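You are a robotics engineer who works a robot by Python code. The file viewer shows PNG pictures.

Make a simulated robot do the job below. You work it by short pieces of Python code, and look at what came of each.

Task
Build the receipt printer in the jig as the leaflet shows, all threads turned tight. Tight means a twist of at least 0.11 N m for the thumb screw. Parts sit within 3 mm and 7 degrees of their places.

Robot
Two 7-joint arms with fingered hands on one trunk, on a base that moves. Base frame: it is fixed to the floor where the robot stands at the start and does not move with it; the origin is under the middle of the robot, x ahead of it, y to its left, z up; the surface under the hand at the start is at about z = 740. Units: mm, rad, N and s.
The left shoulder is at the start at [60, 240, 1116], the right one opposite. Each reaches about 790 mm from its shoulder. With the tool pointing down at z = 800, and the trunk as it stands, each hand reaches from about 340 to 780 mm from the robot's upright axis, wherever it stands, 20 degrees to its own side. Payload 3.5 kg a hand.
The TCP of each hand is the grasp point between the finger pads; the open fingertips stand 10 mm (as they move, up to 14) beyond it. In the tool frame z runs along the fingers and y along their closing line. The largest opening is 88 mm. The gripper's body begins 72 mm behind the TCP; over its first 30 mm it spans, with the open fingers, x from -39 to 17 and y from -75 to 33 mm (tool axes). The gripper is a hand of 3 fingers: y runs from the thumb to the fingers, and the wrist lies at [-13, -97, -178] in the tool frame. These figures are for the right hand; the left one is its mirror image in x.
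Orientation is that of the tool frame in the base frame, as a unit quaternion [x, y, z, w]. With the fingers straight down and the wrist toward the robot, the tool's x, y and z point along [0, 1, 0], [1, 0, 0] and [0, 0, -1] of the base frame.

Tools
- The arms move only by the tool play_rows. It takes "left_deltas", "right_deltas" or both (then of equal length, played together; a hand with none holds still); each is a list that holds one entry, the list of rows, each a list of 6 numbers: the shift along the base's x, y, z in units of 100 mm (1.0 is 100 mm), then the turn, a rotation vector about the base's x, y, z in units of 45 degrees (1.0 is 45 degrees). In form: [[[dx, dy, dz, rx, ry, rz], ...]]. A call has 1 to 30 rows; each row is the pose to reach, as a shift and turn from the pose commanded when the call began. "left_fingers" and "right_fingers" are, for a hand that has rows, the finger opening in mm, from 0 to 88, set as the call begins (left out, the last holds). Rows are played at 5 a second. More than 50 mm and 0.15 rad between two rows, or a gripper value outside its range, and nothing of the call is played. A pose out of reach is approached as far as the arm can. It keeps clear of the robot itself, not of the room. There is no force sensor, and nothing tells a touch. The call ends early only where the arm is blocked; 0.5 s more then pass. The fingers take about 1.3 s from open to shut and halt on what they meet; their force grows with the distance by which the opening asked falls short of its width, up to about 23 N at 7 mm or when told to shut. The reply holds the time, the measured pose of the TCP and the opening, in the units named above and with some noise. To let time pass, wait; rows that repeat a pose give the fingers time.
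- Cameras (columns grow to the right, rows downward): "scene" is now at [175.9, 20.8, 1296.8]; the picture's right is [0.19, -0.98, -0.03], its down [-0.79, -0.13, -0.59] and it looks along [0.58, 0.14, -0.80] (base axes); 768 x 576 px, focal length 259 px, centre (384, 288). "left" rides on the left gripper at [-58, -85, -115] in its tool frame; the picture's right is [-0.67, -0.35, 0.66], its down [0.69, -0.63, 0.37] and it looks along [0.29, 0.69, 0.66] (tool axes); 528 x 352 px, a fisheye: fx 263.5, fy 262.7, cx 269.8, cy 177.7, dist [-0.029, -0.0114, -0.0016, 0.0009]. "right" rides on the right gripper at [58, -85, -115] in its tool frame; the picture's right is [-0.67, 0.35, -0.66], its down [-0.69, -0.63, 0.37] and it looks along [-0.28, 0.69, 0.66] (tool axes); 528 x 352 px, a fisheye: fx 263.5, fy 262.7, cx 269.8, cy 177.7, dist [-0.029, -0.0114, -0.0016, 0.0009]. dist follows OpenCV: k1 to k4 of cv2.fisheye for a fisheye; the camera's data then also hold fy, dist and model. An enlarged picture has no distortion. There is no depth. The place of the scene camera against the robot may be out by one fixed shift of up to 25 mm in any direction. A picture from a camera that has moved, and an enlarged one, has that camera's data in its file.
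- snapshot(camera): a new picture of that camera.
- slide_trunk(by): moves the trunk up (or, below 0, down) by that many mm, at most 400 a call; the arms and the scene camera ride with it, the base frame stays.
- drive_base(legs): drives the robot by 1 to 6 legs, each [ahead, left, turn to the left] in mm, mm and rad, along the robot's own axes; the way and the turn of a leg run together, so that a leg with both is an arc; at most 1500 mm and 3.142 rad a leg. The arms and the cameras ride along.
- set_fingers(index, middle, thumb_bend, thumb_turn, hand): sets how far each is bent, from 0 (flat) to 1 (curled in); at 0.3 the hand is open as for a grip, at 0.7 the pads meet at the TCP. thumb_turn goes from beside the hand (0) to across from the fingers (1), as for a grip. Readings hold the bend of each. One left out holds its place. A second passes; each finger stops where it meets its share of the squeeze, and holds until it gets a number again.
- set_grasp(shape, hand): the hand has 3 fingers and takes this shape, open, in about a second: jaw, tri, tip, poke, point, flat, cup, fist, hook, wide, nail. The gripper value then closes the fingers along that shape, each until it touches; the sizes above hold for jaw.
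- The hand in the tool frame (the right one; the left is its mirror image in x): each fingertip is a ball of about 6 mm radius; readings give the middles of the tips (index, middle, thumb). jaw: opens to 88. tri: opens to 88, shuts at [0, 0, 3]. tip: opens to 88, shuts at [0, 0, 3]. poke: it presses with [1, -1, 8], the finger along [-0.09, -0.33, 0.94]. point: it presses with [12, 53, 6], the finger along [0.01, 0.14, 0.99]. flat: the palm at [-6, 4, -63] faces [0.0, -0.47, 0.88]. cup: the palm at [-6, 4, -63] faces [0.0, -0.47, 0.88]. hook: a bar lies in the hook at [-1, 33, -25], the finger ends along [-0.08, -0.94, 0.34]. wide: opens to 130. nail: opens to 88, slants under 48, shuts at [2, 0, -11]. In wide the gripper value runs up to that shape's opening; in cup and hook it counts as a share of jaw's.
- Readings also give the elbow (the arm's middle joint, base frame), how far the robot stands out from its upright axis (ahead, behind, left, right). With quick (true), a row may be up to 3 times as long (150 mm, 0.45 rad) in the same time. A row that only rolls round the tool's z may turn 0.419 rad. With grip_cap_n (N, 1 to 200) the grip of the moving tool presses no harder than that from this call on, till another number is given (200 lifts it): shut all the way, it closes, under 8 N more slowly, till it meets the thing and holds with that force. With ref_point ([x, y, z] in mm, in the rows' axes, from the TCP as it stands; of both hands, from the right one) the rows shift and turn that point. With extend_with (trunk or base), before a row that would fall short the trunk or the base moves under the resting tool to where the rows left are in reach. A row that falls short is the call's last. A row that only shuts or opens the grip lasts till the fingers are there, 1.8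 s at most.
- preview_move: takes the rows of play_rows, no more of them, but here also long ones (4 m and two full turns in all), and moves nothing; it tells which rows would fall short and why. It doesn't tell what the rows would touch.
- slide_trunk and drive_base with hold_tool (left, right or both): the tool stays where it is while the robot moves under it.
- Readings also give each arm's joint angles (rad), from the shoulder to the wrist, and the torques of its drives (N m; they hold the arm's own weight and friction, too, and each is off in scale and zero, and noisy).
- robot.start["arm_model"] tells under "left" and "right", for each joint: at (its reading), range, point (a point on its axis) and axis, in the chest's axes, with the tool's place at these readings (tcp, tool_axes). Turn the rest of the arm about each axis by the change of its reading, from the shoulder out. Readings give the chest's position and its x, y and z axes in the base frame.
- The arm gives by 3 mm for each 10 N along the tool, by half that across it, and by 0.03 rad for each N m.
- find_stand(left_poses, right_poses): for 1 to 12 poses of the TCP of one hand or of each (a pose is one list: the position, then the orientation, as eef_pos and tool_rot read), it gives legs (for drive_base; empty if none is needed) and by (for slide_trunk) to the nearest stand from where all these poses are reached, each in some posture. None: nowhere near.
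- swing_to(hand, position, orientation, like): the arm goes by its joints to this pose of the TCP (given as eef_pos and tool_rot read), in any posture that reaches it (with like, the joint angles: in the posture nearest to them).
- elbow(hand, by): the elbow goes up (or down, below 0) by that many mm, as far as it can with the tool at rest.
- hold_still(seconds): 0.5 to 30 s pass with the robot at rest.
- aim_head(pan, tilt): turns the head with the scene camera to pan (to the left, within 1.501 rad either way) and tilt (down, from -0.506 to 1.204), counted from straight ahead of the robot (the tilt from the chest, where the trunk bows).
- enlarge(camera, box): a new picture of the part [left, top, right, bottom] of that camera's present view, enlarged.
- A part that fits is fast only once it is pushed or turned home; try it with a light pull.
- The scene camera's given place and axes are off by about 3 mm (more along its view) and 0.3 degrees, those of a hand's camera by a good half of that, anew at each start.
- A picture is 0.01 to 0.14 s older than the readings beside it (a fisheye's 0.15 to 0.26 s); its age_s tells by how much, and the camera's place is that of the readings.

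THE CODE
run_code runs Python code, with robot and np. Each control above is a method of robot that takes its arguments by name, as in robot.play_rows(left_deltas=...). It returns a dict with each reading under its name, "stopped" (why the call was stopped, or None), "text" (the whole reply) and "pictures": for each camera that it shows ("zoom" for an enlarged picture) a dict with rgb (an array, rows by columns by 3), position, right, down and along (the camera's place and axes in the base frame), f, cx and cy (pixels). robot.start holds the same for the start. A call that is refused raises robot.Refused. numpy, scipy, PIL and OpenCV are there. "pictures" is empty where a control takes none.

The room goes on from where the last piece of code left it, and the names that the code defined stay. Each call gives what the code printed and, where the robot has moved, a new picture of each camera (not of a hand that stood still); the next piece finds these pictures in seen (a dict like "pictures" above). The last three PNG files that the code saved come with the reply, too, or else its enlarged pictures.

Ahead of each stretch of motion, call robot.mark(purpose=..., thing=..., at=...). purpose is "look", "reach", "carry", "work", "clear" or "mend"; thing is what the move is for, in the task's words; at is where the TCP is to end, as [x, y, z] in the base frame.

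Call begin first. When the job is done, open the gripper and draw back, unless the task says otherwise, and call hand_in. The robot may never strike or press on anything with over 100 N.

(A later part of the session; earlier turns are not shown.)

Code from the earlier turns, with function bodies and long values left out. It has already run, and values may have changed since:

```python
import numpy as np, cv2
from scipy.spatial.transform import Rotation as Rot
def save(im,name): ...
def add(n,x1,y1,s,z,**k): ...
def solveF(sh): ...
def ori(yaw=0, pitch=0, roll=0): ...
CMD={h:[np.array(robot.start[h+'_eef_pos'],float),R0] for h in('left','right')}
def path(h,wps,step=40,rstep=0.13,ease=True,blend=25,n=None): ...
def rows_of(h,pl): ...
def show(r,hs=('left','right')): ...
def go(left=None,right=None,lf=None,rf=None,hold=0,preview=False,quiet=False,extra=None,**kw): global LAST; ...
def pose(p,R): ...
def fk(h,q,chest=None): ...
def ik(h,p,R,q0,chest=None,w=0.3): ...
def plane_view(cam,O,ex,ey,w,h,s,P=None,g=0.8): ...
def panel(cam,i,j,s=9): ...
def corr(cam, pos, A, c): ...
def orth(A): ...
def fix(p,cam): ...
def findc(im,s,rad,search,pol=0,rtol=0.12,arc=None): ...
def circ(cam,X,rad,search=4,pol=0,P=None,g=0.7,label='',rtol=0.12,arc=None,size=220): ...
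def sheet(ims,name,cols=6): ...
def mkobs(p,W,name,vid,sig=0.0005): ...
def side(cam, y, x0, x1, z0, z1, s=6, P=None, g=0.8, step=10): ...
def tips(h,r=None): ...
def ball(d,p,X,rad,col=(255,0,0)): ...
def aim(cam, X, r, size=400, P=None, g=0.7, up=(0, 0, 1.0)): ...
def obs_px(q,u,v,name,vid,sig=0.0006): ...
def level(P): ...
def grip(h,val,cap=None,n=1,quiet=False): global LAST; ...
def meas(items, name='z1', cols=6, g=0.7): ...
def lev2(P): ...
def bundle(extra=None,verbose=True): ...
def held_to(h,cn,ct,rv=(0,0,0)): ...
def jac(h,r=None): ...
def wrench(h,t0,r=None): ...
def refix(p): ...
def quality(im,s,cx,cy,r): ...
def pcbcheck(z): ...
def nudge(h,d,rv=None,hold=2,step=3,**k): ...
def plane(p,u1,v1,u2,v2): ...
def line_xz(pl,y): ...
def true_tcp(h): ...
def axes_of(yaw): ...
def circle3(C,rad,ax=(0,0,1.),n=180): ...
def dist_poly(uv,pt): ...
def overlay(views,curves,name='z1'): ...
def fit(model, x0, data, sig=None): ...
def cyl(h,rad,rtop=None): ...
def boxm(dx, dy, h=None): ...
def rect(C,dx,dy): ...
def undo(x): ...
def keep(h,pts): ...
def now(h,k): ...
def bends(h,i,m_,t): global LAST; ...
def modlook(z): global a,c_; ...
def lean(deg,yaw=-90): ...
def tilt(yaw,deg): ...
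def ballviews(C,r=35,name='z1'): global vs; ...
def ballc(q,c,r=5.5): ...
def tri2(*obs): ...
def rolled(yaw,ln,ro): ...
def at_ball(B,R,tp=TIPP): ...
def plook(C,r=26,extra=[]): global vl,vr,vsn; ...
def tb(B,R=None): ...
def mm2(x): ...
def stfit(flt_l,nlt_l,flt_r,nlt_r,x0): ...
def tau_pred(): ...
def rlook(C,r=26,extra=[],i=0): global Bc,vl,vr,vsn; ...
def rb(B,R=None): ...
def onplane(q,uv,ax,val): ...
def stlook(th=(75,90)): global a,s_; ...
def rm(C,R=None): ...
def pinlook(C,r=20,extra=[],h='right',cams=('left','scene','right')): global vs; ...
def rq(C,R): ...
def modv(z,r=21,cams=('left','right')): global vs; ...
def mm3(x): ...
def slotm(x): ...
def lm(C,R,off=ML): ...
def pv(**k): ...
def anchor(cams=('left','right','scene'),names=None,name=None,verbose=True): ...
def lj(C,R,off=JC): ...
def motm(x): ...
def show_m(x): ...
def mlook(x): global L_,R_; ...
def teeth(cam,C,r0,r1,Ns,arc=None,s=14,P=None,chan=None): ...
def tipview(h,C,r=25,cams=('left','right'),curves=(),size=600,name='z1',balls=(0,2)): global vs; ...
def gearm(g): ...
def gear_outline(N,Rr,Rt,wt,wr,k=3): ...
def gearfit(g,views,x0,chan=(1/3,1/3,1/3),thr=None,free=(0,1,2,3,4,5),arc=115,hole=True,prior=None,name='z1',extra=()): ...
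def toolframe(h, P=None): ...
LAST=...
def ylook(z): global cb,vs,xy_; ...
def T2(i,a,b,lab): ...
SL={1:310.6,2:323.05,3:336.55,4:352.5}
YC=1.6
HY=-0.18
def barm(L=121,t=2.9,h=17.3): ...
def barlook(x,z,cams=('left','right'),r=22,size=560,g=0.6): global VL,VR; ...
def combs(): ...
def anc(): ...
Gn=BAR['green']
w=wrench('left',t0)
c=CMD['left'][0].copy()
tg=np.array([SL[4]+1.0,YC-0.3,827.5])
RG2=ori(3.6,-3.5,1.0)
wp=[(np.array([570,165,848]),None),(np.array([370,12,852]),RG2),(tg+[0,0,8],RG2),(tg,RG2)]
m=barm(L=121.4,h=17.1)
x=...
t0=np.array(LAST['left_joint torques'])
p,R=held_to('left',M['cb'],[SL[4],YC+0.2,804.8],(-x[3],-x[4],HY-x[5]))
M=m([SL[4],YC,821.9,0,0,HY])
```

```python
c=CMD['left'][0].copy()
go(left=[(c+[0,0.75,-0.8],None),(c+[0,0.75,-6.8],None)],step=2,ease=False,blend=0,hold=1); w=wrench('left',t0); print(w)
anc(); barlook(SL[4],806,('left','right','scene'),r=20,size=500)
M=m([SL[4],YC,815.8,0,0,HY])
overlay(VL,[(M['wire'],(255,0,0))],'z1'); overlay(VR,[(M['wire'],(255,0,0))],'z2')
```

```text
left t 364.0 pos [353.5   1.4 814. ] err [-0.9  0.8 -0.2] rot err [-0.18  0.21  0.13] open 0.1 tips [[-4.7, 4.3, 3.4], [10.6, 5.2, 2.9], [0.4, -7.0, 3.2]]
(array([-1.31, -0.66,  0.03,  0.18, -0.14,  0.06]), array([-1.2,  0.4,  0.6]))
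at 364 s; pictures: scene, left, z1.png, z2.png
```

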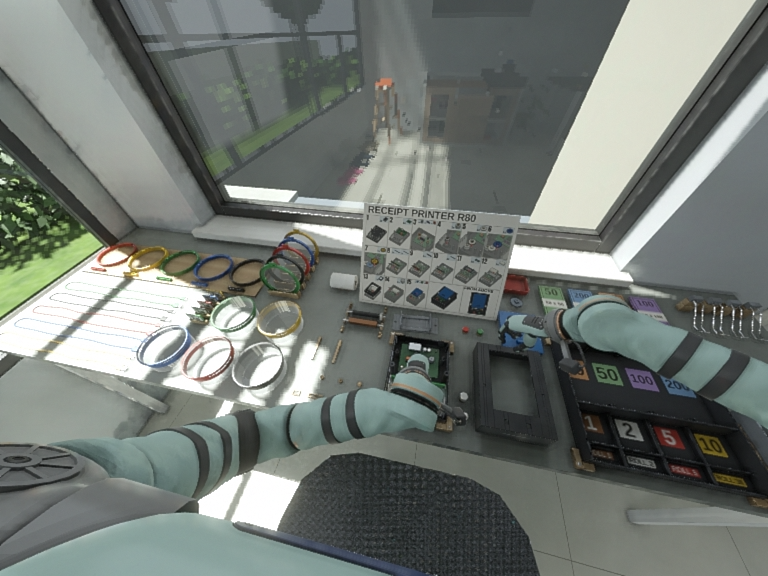

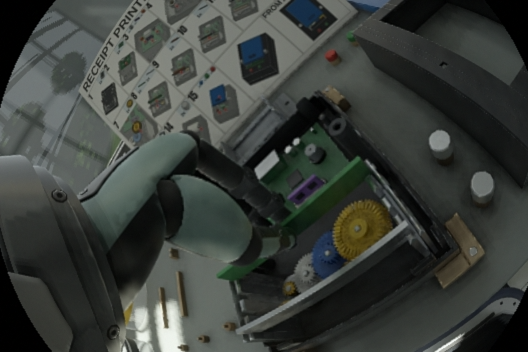

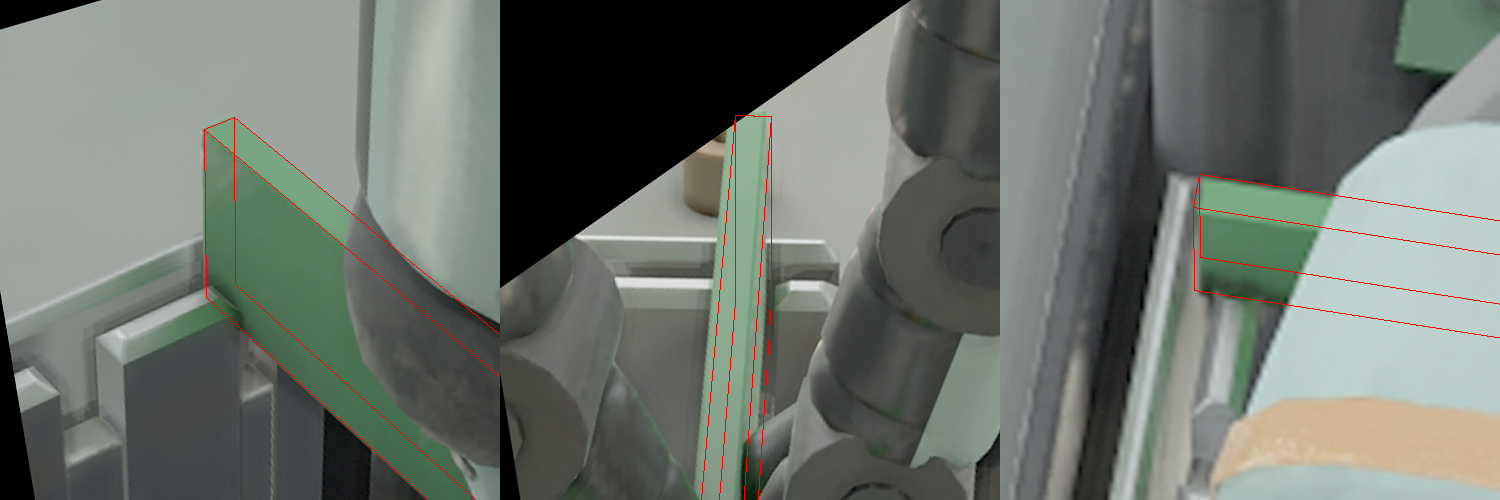

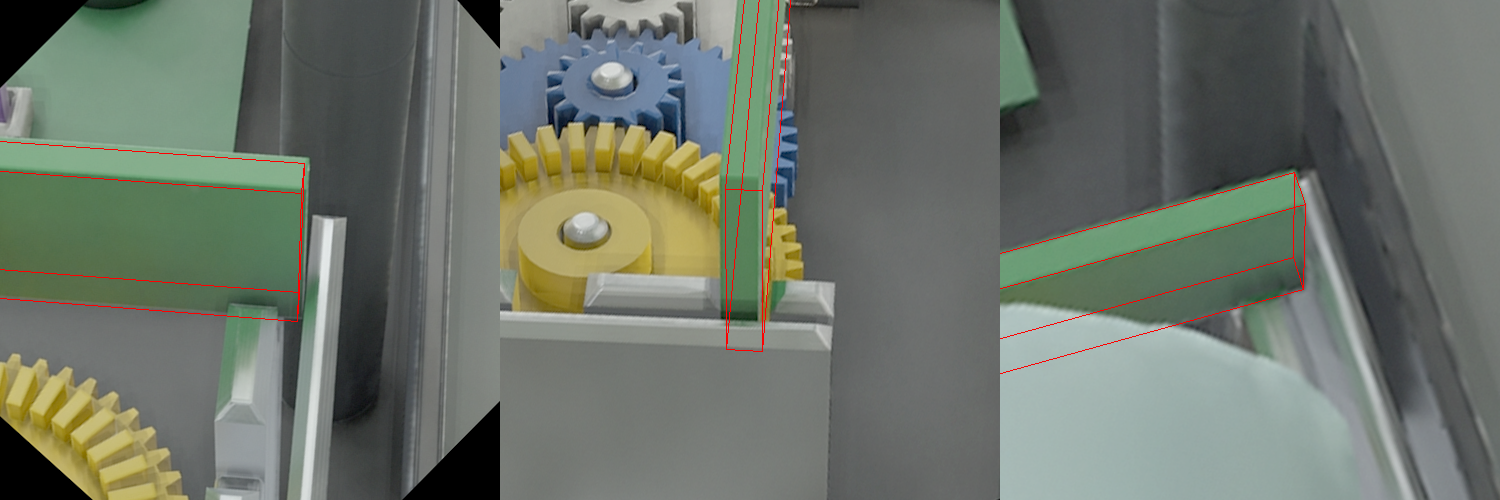

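```python
robot.mark(purpose='work',thing='green bar',at=list(CMD['left'][0]+[0,0,-9.3]))
nudge('left',[0.1,0,-9.3],hold=1,step=2.5); print(wrench('left',t0))
anc(); barlook(SL[4],802,('left','right','scene'),r=20,size=500)
M=m([SL[4],YC,809.4,0,0,HY])
overlay(VL,[(M['wire'],(255,0,0))],'z1'); overlay(VR,[(M['wire'],(255,0,0))],'z2')
cs=[[520,128,756],[520,222,756]]
VA=[aim('right',c_,22,500) for c_ in cs]; VB=[aim('scene',c_,22,500) for c_ in cs]
save(np.vstack([np.hstack([VA[0]['rgb'],VB[0]['rgb']]),np.hstack([VA[1]['rgb'],VB[1]['rgb']])]),'z3')
```

```text
left t 365.1 pos [354.5   0.4 807.7] err [ 0.  -0.2  2.8] rot err [-0.18  0.21  0.13] open 0.1 tips [[-4.7, 4.3, 3.4], [10.6, 5.2, 2.9], [0.9, -7.5, 2.5]]
   torques [4.98, -1.82, 1.53, 2.97, 0.23, 0.07, -0.01]
(array([-1.82,  2.87,  6.8 , -0.28, -0.03, -0.14]), array([-1.4,  1.4,  6.6]))
at 365 s; pictures: scene, left, z1.png, z2.png, z3.png
```

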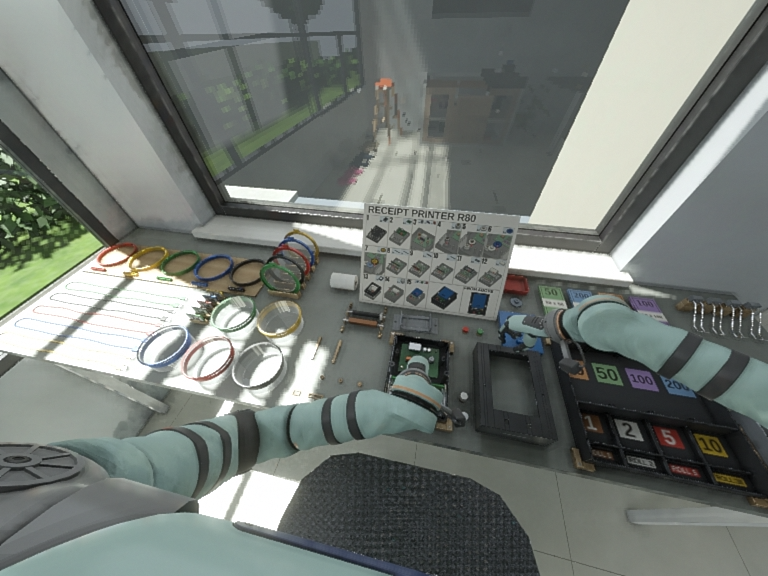

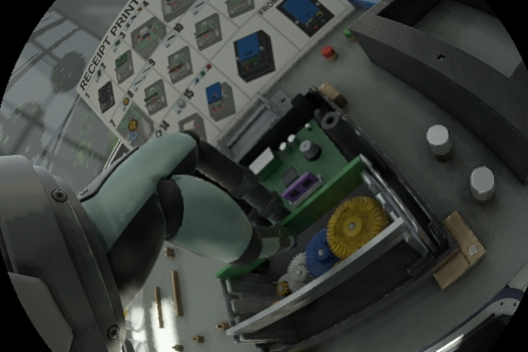

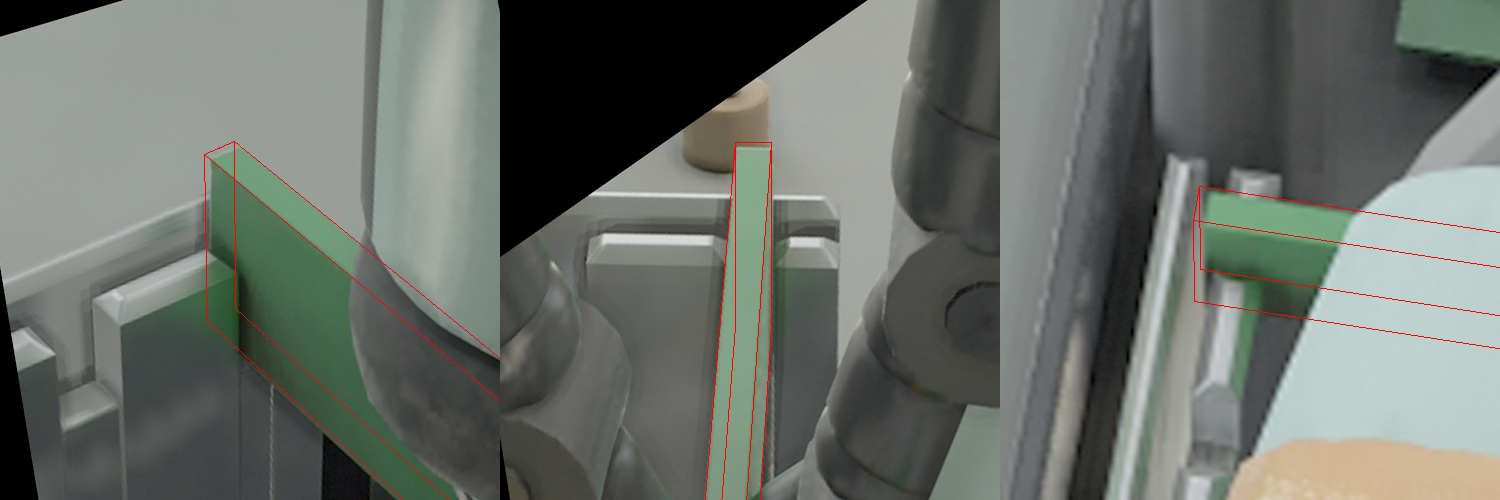

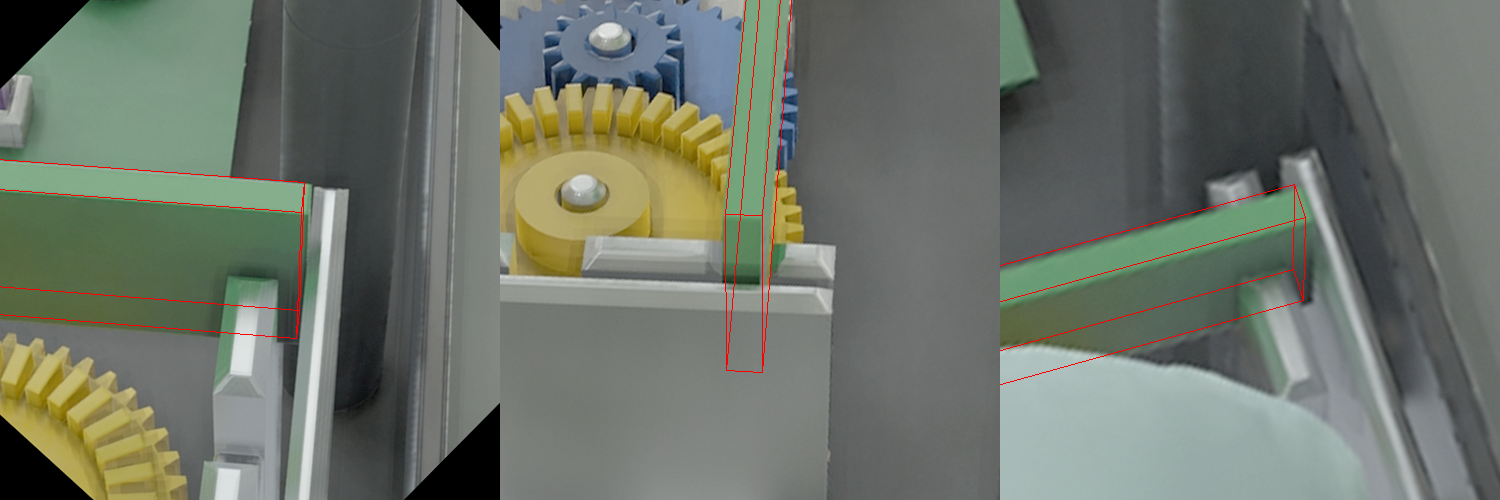

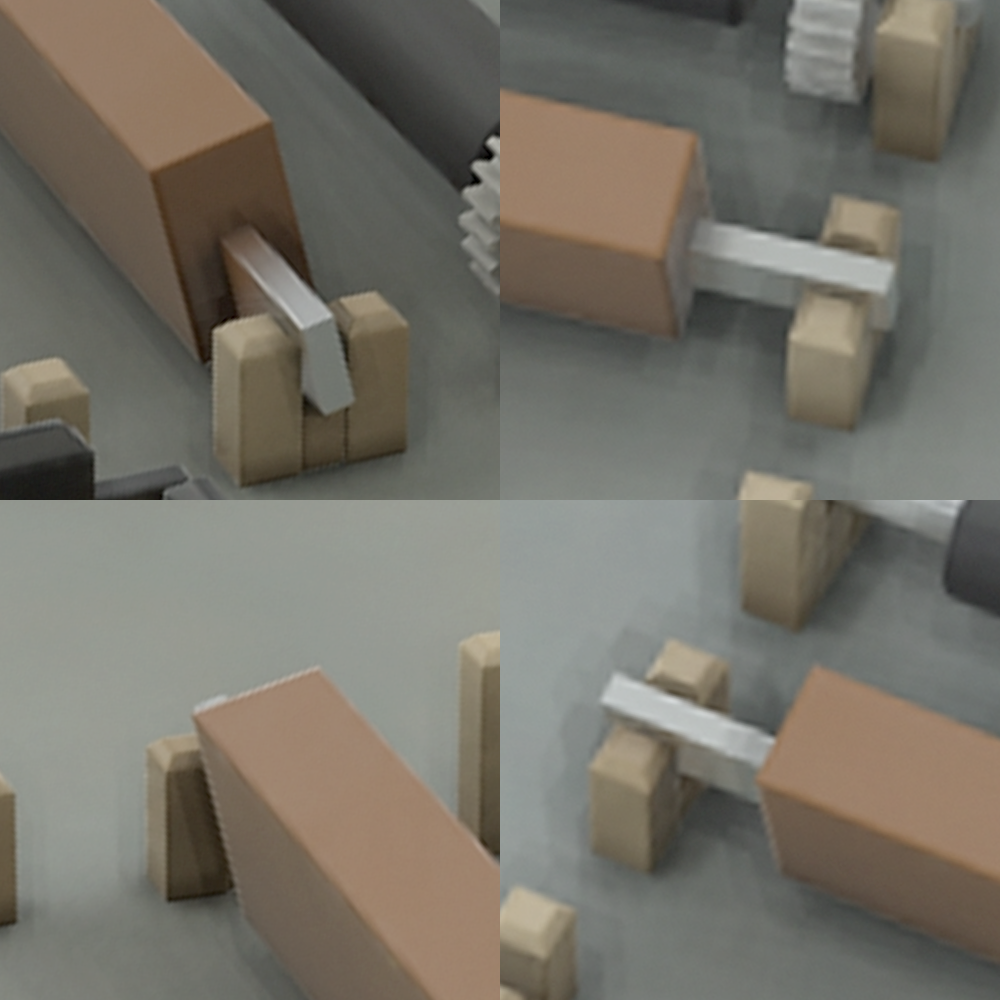

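```python
a=T2(0,(152,174),(162,256),'R top front'); b=T2(0,(272,120),(196,134),'R top rear'); c_=T2(1,(193,215),(257,279),'L top front'); d=T2(1,(318,167),(316,165),'L top rear'); e=T2(0,(203,362),(177,338),'R bottom front')
HT=(a+b+c_+d)/4; print(HT.round(1),np.degrees(np.arctan2(e[0]-a[0],a[2]-e[2])))
c=CMD['left'][0].copy()
robot.mark(purpose='clear',thing='green bar',at=list(c+[0,0,40]))
go(left=[(c+[0,0,2.5],None)],lf=22,n=2,ease=False)
RH=ori(2.5,-15,0); up=ori(0,-13.5,0).apply([0,0,-1.]); print(up)
JB=np.array([0.8,-0.6,3.8])
hov,_=at_ball(HT+up*9,RH,JB)
wp=[(c+[0,0,25],None),(np.array([375,35,852]),ori(3,-6,0)),(np.array([490,160,835]),RH),(hov+up*14,RH),(hov,RH)]
if pv(left=wp,blend=16):
    robot.mark(purpose='reach',thing='print head',at=list(hov))
    go(left=wp,blend=16,hold=3)
def headm():
    mb=barm(L=84,t=11.8,h=21.6); mt=barm(L=121.2,t=2.9,h=9.3)
    def m(x):
        d=mb(x); R=Rot.from_euler('xyz',x[3:6],degrees=True); t=mt([*(np.array(x[:3])+R.apply([0,0,-9.0])),*x[3:6]])
        d.update({'t'+k:v for k,v in t.items()}); return d
    return m
hm=headm(); M=hm([*HT,0,-13.5,0])
anchor(verbose=False)
tp=tipview('left',HT+[0,0,5],32,cams=('left','right'),balls=(0,1,2),size=700,curves=[(M['wire'],(255,0,0)),(M['twire'],(255,0,0))])
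```

```text
R top front [513.4 134.2 762. ] 0.1
R top rear [524.8 134.1 764.9] 0.03
L top front [513.6 218.1 761.9] 0.1
L top rear [525.  218.  764.8] 0.06
R bottom front [518.2 134.2 741.9] 0.06
[519.2 176.1 763.4] 13.365867721229456
left t 366.0 pos [354.7   0.3 807.3] err [ 0.2 -0.3 -0.1] rot err [-0.1   0.29  0.21] open 3.6 tips [[-4.6, 7.0, 4.2], [9.4, 7.4, 3.5], [1.4, -10.9, 2.9]]
[-0.23344536  0.          0.97236992]
every row is in reach
left t 368.8 pos [515.9 175.5 775.7] err [-0.8  0.2 -0.3] rot err [-0.1   0.29  0.1 ] open 19.8 tips [[-5.3, 15.5, 3.6], [8.2, 17.2, 4.4], [0.3, -18.0, 3.5]]
true tcp [515.9 175.5 775.7] tips [[532.0, 170.9, 776.2], [533.3, 184.5, 775.8], [499.4, 175.0, 767.7]]
at 369 s; pictures: scene, left, z1.png
```

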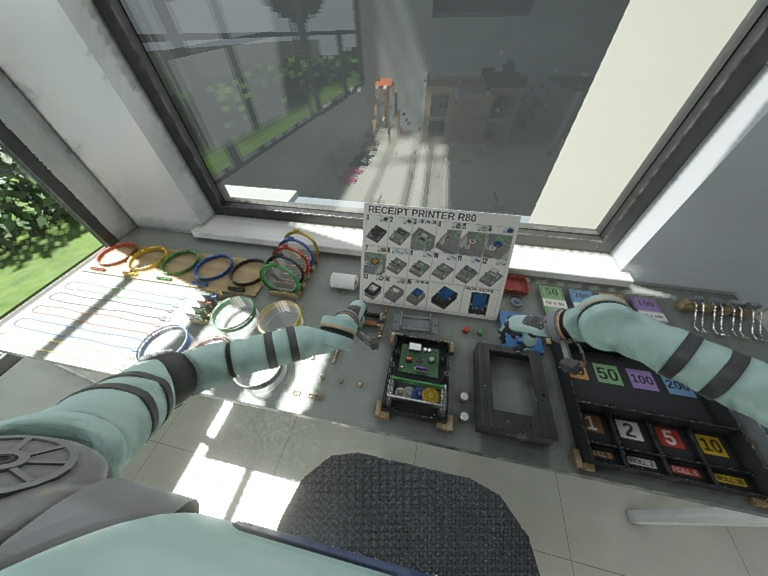

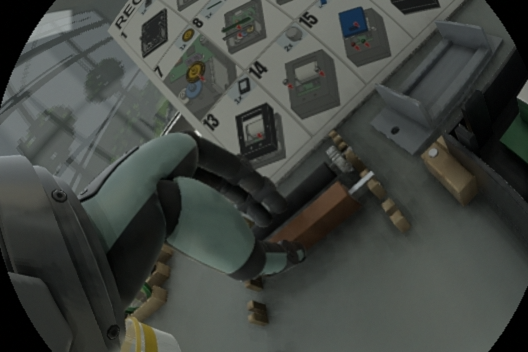

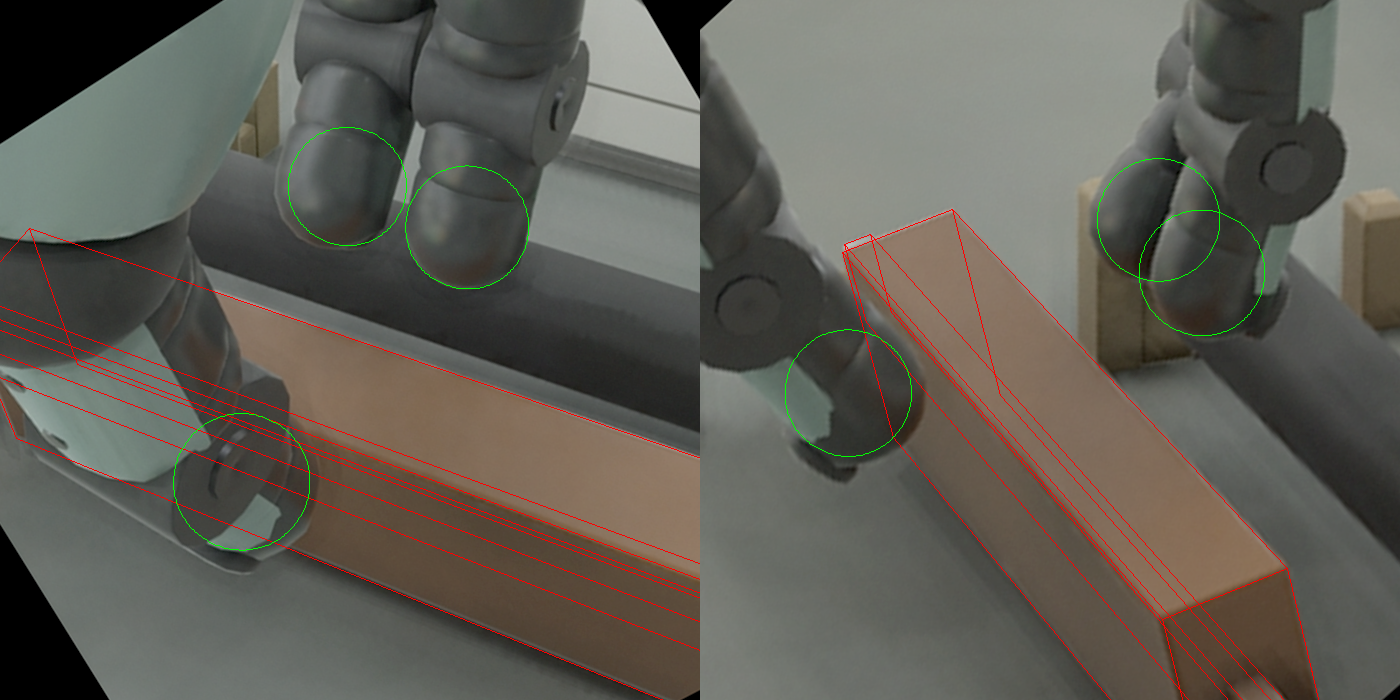

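```python
t0=np.array(LAST['left_joint torques']); c=CMD['left'][0].copy(); sd=ori(0,-13.5,0).apply([0,1.,0])
go(left=[(c-up*11.8+sd*0.7,None)],step=4,hold=1); w=wrench('left',t0); print(w)
if w[1][2]<3.5:
    grip('left',0,cap=5); print(wrench('left',t0))
anchor(verbose=False,cams=('right',))
tp=tipview('left',HT+[0,0,0],28,cams=('left','right'),balls=(),size=700,curves=[(M['wire'],(255,0,0)),(M['twire'],(255,0,0))])
```

```text
left t 370.3 pos [519.8 174.9 763.9] err [-0.4 -0.4 -0.8] rot err [-0.1   0.29  0.1 ] open 19.8 tips [[-5.3, 15.5, 3.6], [8.2, 17.2, 4.4], [0.3, -18.0, 3.5]]
(array([ 0.38, -1.94,  0.1 ,  0.39,  0.24,  0.36]), array([-1.3,  0.2,  0.8]))
left t 371.4 pos [520.  175.2 763.7] err [-0.2 -0.1 -1. ] rot err [-0.1   0.29  0.1 ] open 7.6 tips [[-6.0, 8.3, 4.1], [9.4, 9.3, 4.1], [-0.8, -12.8, 2.1]]
(array([-0.35, -0.59,  0.88,  0.12,  0.1 ,  0.11]), array([-0.9,  0. ,  1. ]))
true tcp [520.  175.2 763.7] tips []
at 371 s; pictures: scene, left, z1.png
```

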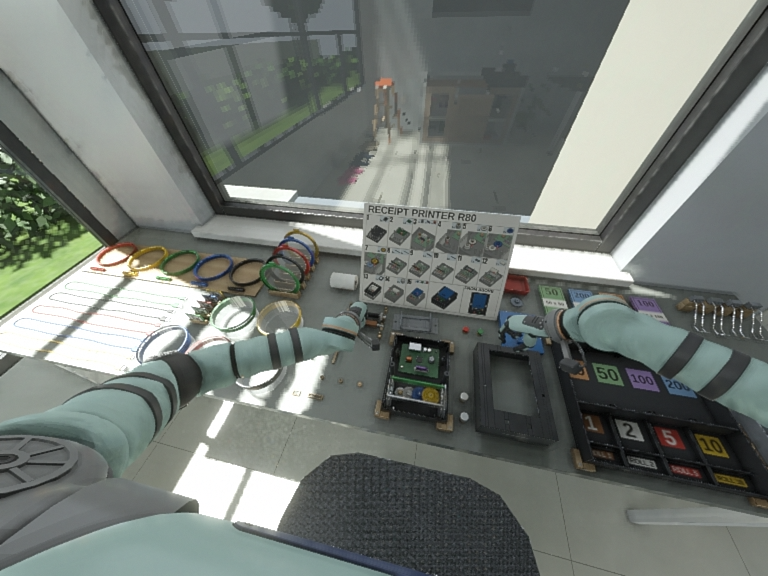

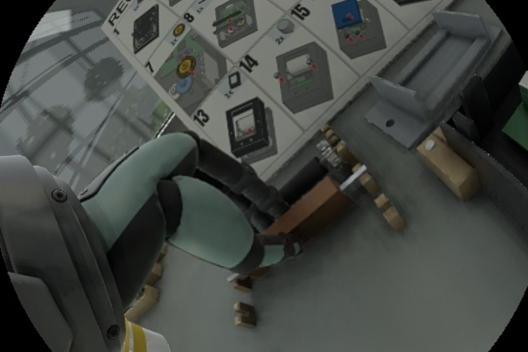

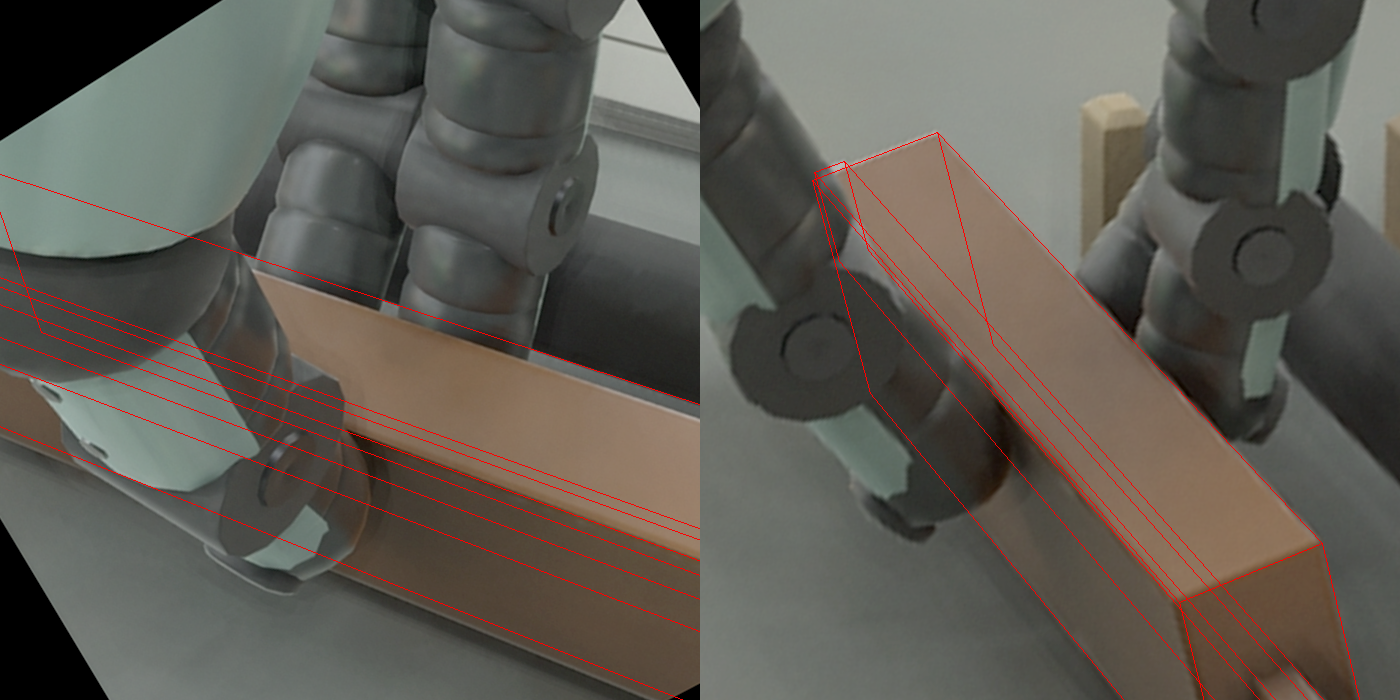

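```python
c=CMD['left'][0].copy()
p,R=held_to('left',HT,[SL[2]+0.5,YC,833],(0,13.5,0)); print(p.round(1),R.as_euler('xyz',degrees=True))
robot.mark(purpose='carry',thing='print head',at=list(p))
go(left=[(c+up*16,None)],n=2,ease=False,quiet=True)
wp=[(np.array([500,165,848]),ori(2.5,-9,0)),(np.array([345,12,856]),R),(p+[0,0,8],R),(p,R)]
if pv(left=wp,blend=14):
    go(left=wp,blend=14,hold=2)
anc(); barlook(SL[2],816,('left','right','scene'),r=26,size=500)
M=hm([SL[2],YC,833,0,0,HY])
overlay(VL,[(M['wire'],(255,0,0)),(M['twire'],(255,0,0))]+combs(),'z1'); overlay(VR,[(M['wire'],(255,0,0)),(M['twire'],(255,0,0))]+combs(),'z2')
```

```text
[324.6   0.8 834.1] [178.48762065  -0.58343832  92.43100885]
every row is in reach
left t 374.8 pos [325.2   0.9 833.1] err [ 0.6  0.1 -1. ] rot err [ 0.28 -0.2   0.17] open 7.7 tips [[-5.2, 7.4, 4.4], [9.4, 9.3, 4.1], [-0.8, -12.8, 2.1]]
at 375 s; pictures: scene, left, z1.png, z2.png
```

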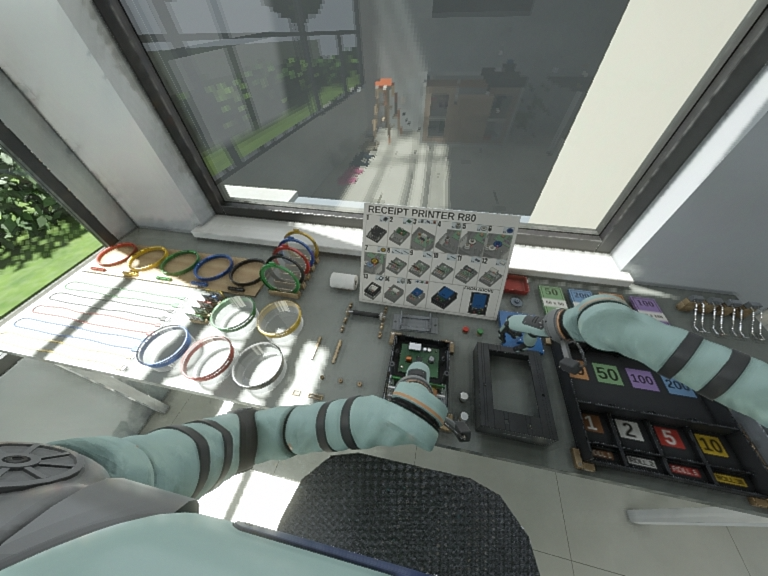

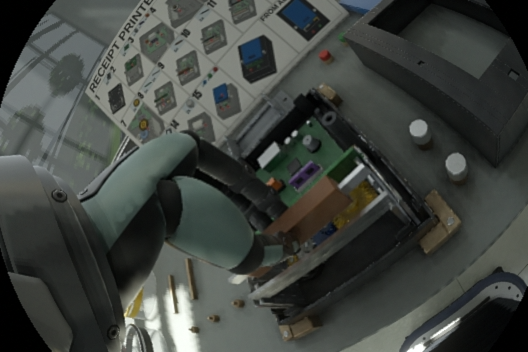

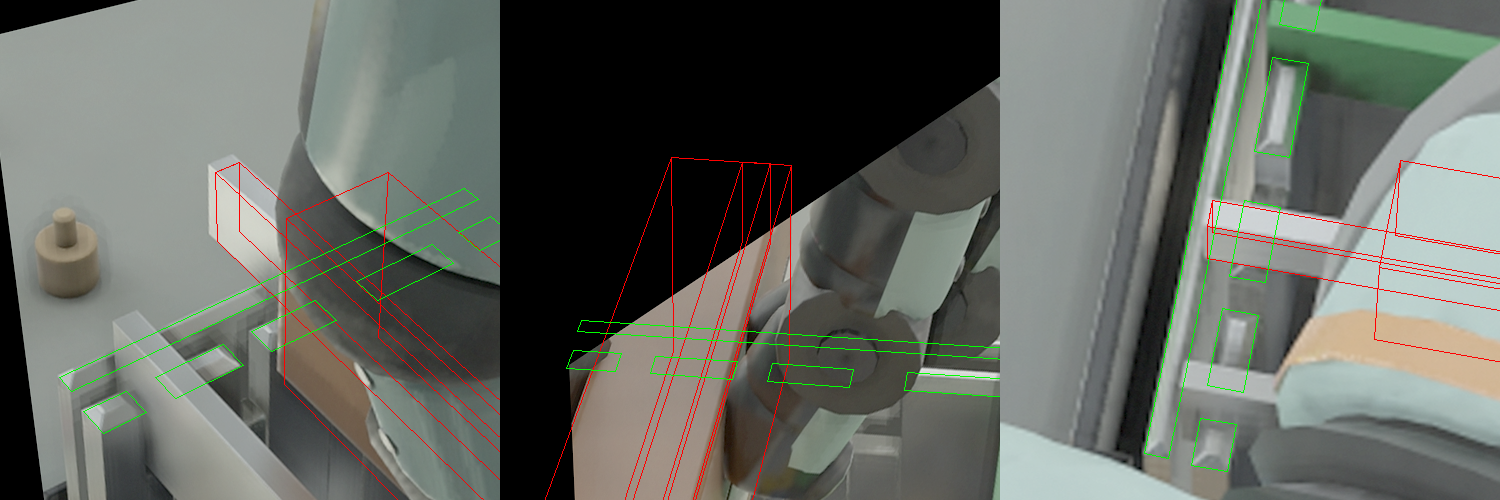

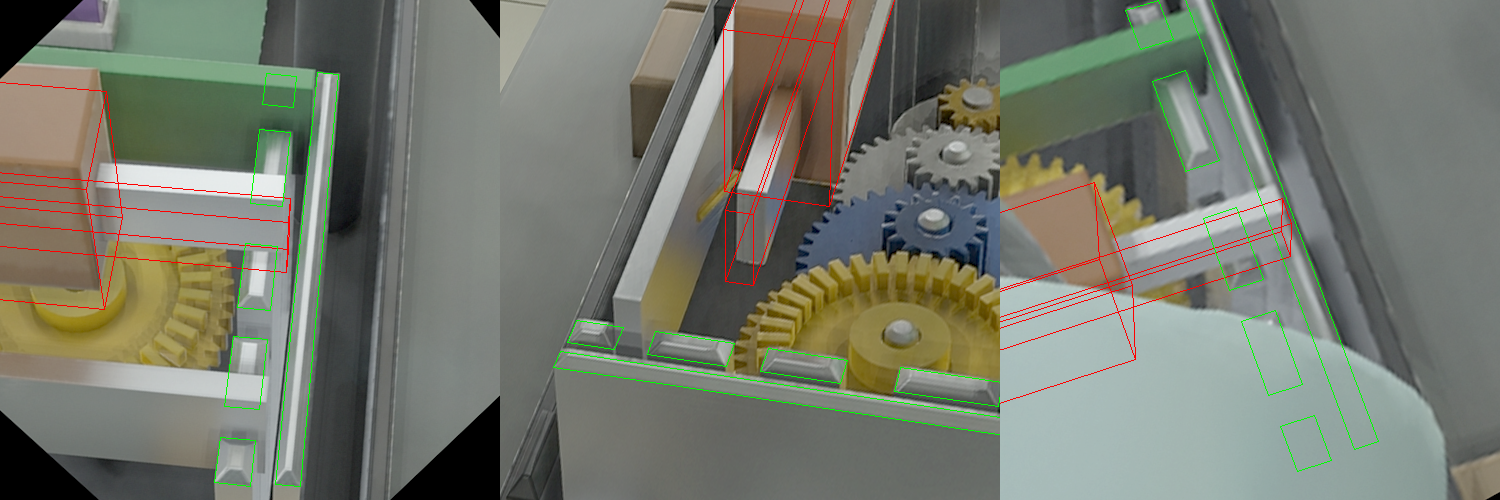

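```python
x=fit(hm,[323.5,2,834,0,0,0],[(VL[0],'tLft',[(208,165)]),(VL[0],'tLrt',[(231,155)]),(VL[0],'tLfb',[(209,233)]),(VL[2],'tLft',[(203,227)]),(VL[2],'tLrt',[(209,200)]),
 (VR[0],'tRft',[(283,198)]),(VR[0],'tRrt',[(286,175)]),(VR[0],'tRfb',[(281,249)]),(VR[0],'Rrt',[(99,68)]),(VR[0],'Rft',[(80,165)]),(VR[0],'Rfb',[(96,287)]),
 (VR[1],'tRft',[(237,190)]),(VR[1],'tRrt',[(264,193)]),(VR[1],'tRfb',[(236,261)]),(VR[1],'tRrb',[(263,264)]),(VR[1],'Rft',[(233,7)]),(VR[1],'Rrt',[(346,20)]),(VR[1],'Rrb',[(338,185)]),(VR[2],'tRrt',[(274,183)]),(VR[2],'tRft',[(282,208)]),(VR[2],'Rrt',[(86,168)])])
M=hm(x); print(M['tLb'].round(2),M['tRb'].round(2),M['tcb'].round(2))
t0=np.array(LAST['left_joint torques'])
p,R=held_to('left',M['tcb'],[SL[2]+0.1,YC+0.3,805.0],(-x[3],-x[4],HY-x[5]))
go(left=[(p+[0,0,6],R),(p,R)],step=4,rstep=0.04,ease=False,blend=1,hold=2)
anc(); barlook(SL[2],809,('left','right','scene'),r=20,size=500)
M=hm([SL[2],YC,823.3,0,0,HY])
overlay(VL,[(M['wire'],(255,0,0)),(M['twire'],(255,0,0))]+combs(),'z1'); overlay(VR,[(M['wire'],(255,0,0)),(M['twire'],(255,0,0))]+combs(),'z2')
```

```text
fit [323.37   2.27 834.87  -0.7    0.42   0.6 ] res px [ 0. -1.  1. -1.  1.  1. -2. -0. -3.  1.  1. -0.  0. -1.  2.  2. -1. -0. -1.  1.  5.  4. -0. -2.  1. -1.  0. -1.  1.  0. -0.  1. -2.  1. -1.  3. -1. -1.  1. -2.]
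[322.6   62.64 815.83] [323.87 -58.55 817.31] [323.24   2.04 816.57]
left t 375.9 pos [323.5   0.3 822.9] err [-0.8 -0.1  0.4] rot err [ 0.16 -0.01  0.15] open 7.7 tips [[-5.2, 7.4, 4.4], [9.4, 9.3, 4.1], [-0.8, -12.8, 2.1]]
at 376 s; pictures: scene, left, z1.png, z2.png
```

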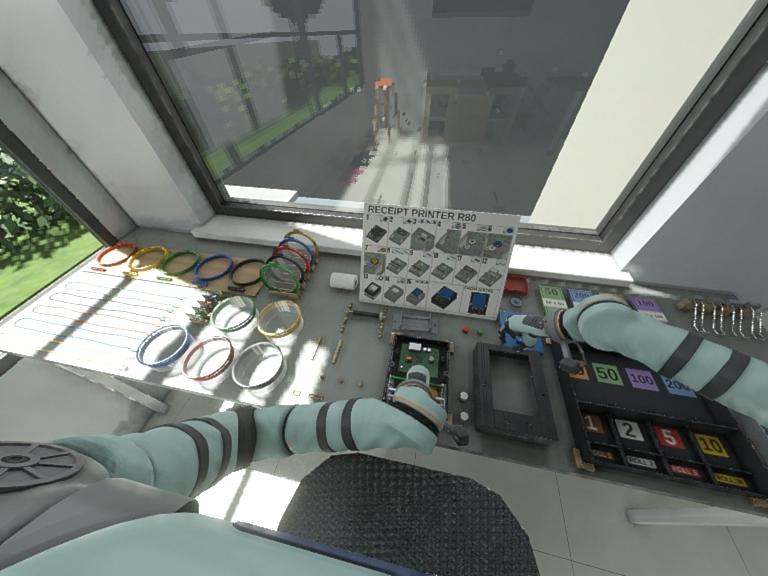

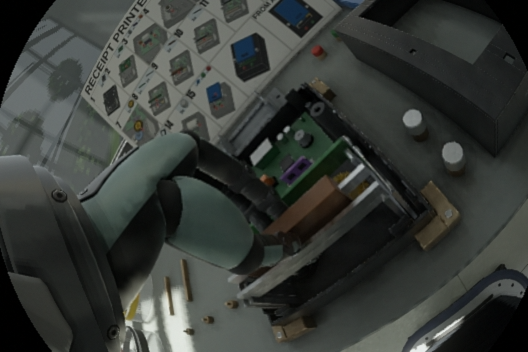

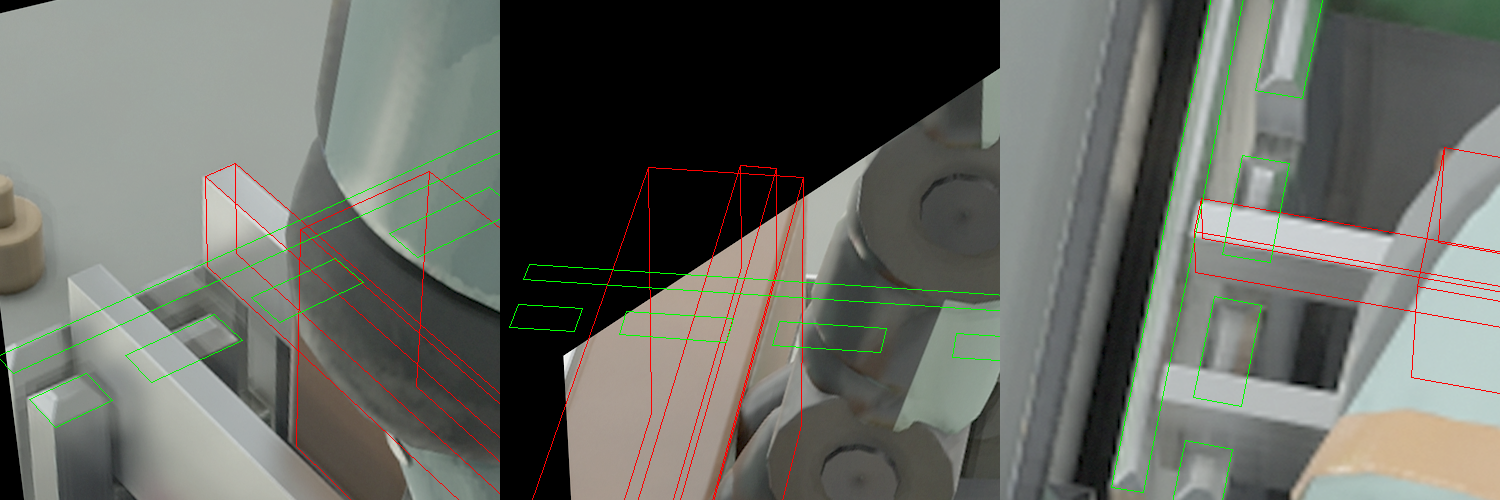

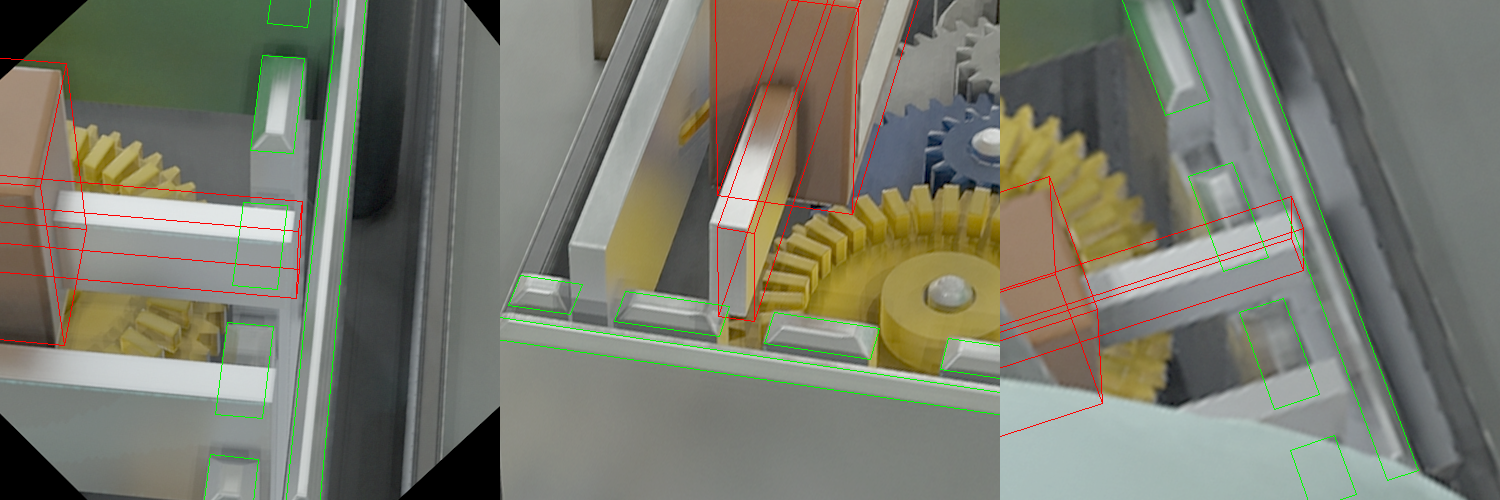

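```python
p,R=held_to('left',[SL[2]-0.4,YC+0.3,805],[SL[2]+0.05,YC+0.05,804],(0,0,0.28))
go(left=[(p,R),(p-[0,0,4.0],R)],step=2,ease=False,blend=0,hold=2); w=wrench('left',t0); print(w)
anc(); barlook(SL[2],805,('left','right','scene'),r=20,size=500)
M=hm([SL[2],YC,818.3,0,0,HY])
overlay(VL,[(M['wire'],(255,0,0)),(M['twire'],(255,0,0))],'z1'); overlay(VR,[(M['wire'],(255,0,0)),(M['twire'],(255,0,0))],'z2')
q=aim('right',[320,0,812],22,600,g=.6); q2=aim('left',[315,0,812],22,600,g=.6); save(np.hstack([q['rgb'],q2['rgb']]),'z3')
```

```text
left t 377.2 pos [325.4   0.2 820.3] err [0.6 0.  2.8] rot err [ 0.08  0.07 -0.13] open 8.1 tips [[-4.6, 9.0, 4.9], [9.4, 9.3, 4.1], [1.4, -11.2, 2.0]]
(array([ 0.38,  1.84,  7.36, -0.36,  0.31, -0.36]), array([-0.9, -0.1,  6.7]))
at 377 s; pictures: scene, z1.png, z2.png, z3.png
```

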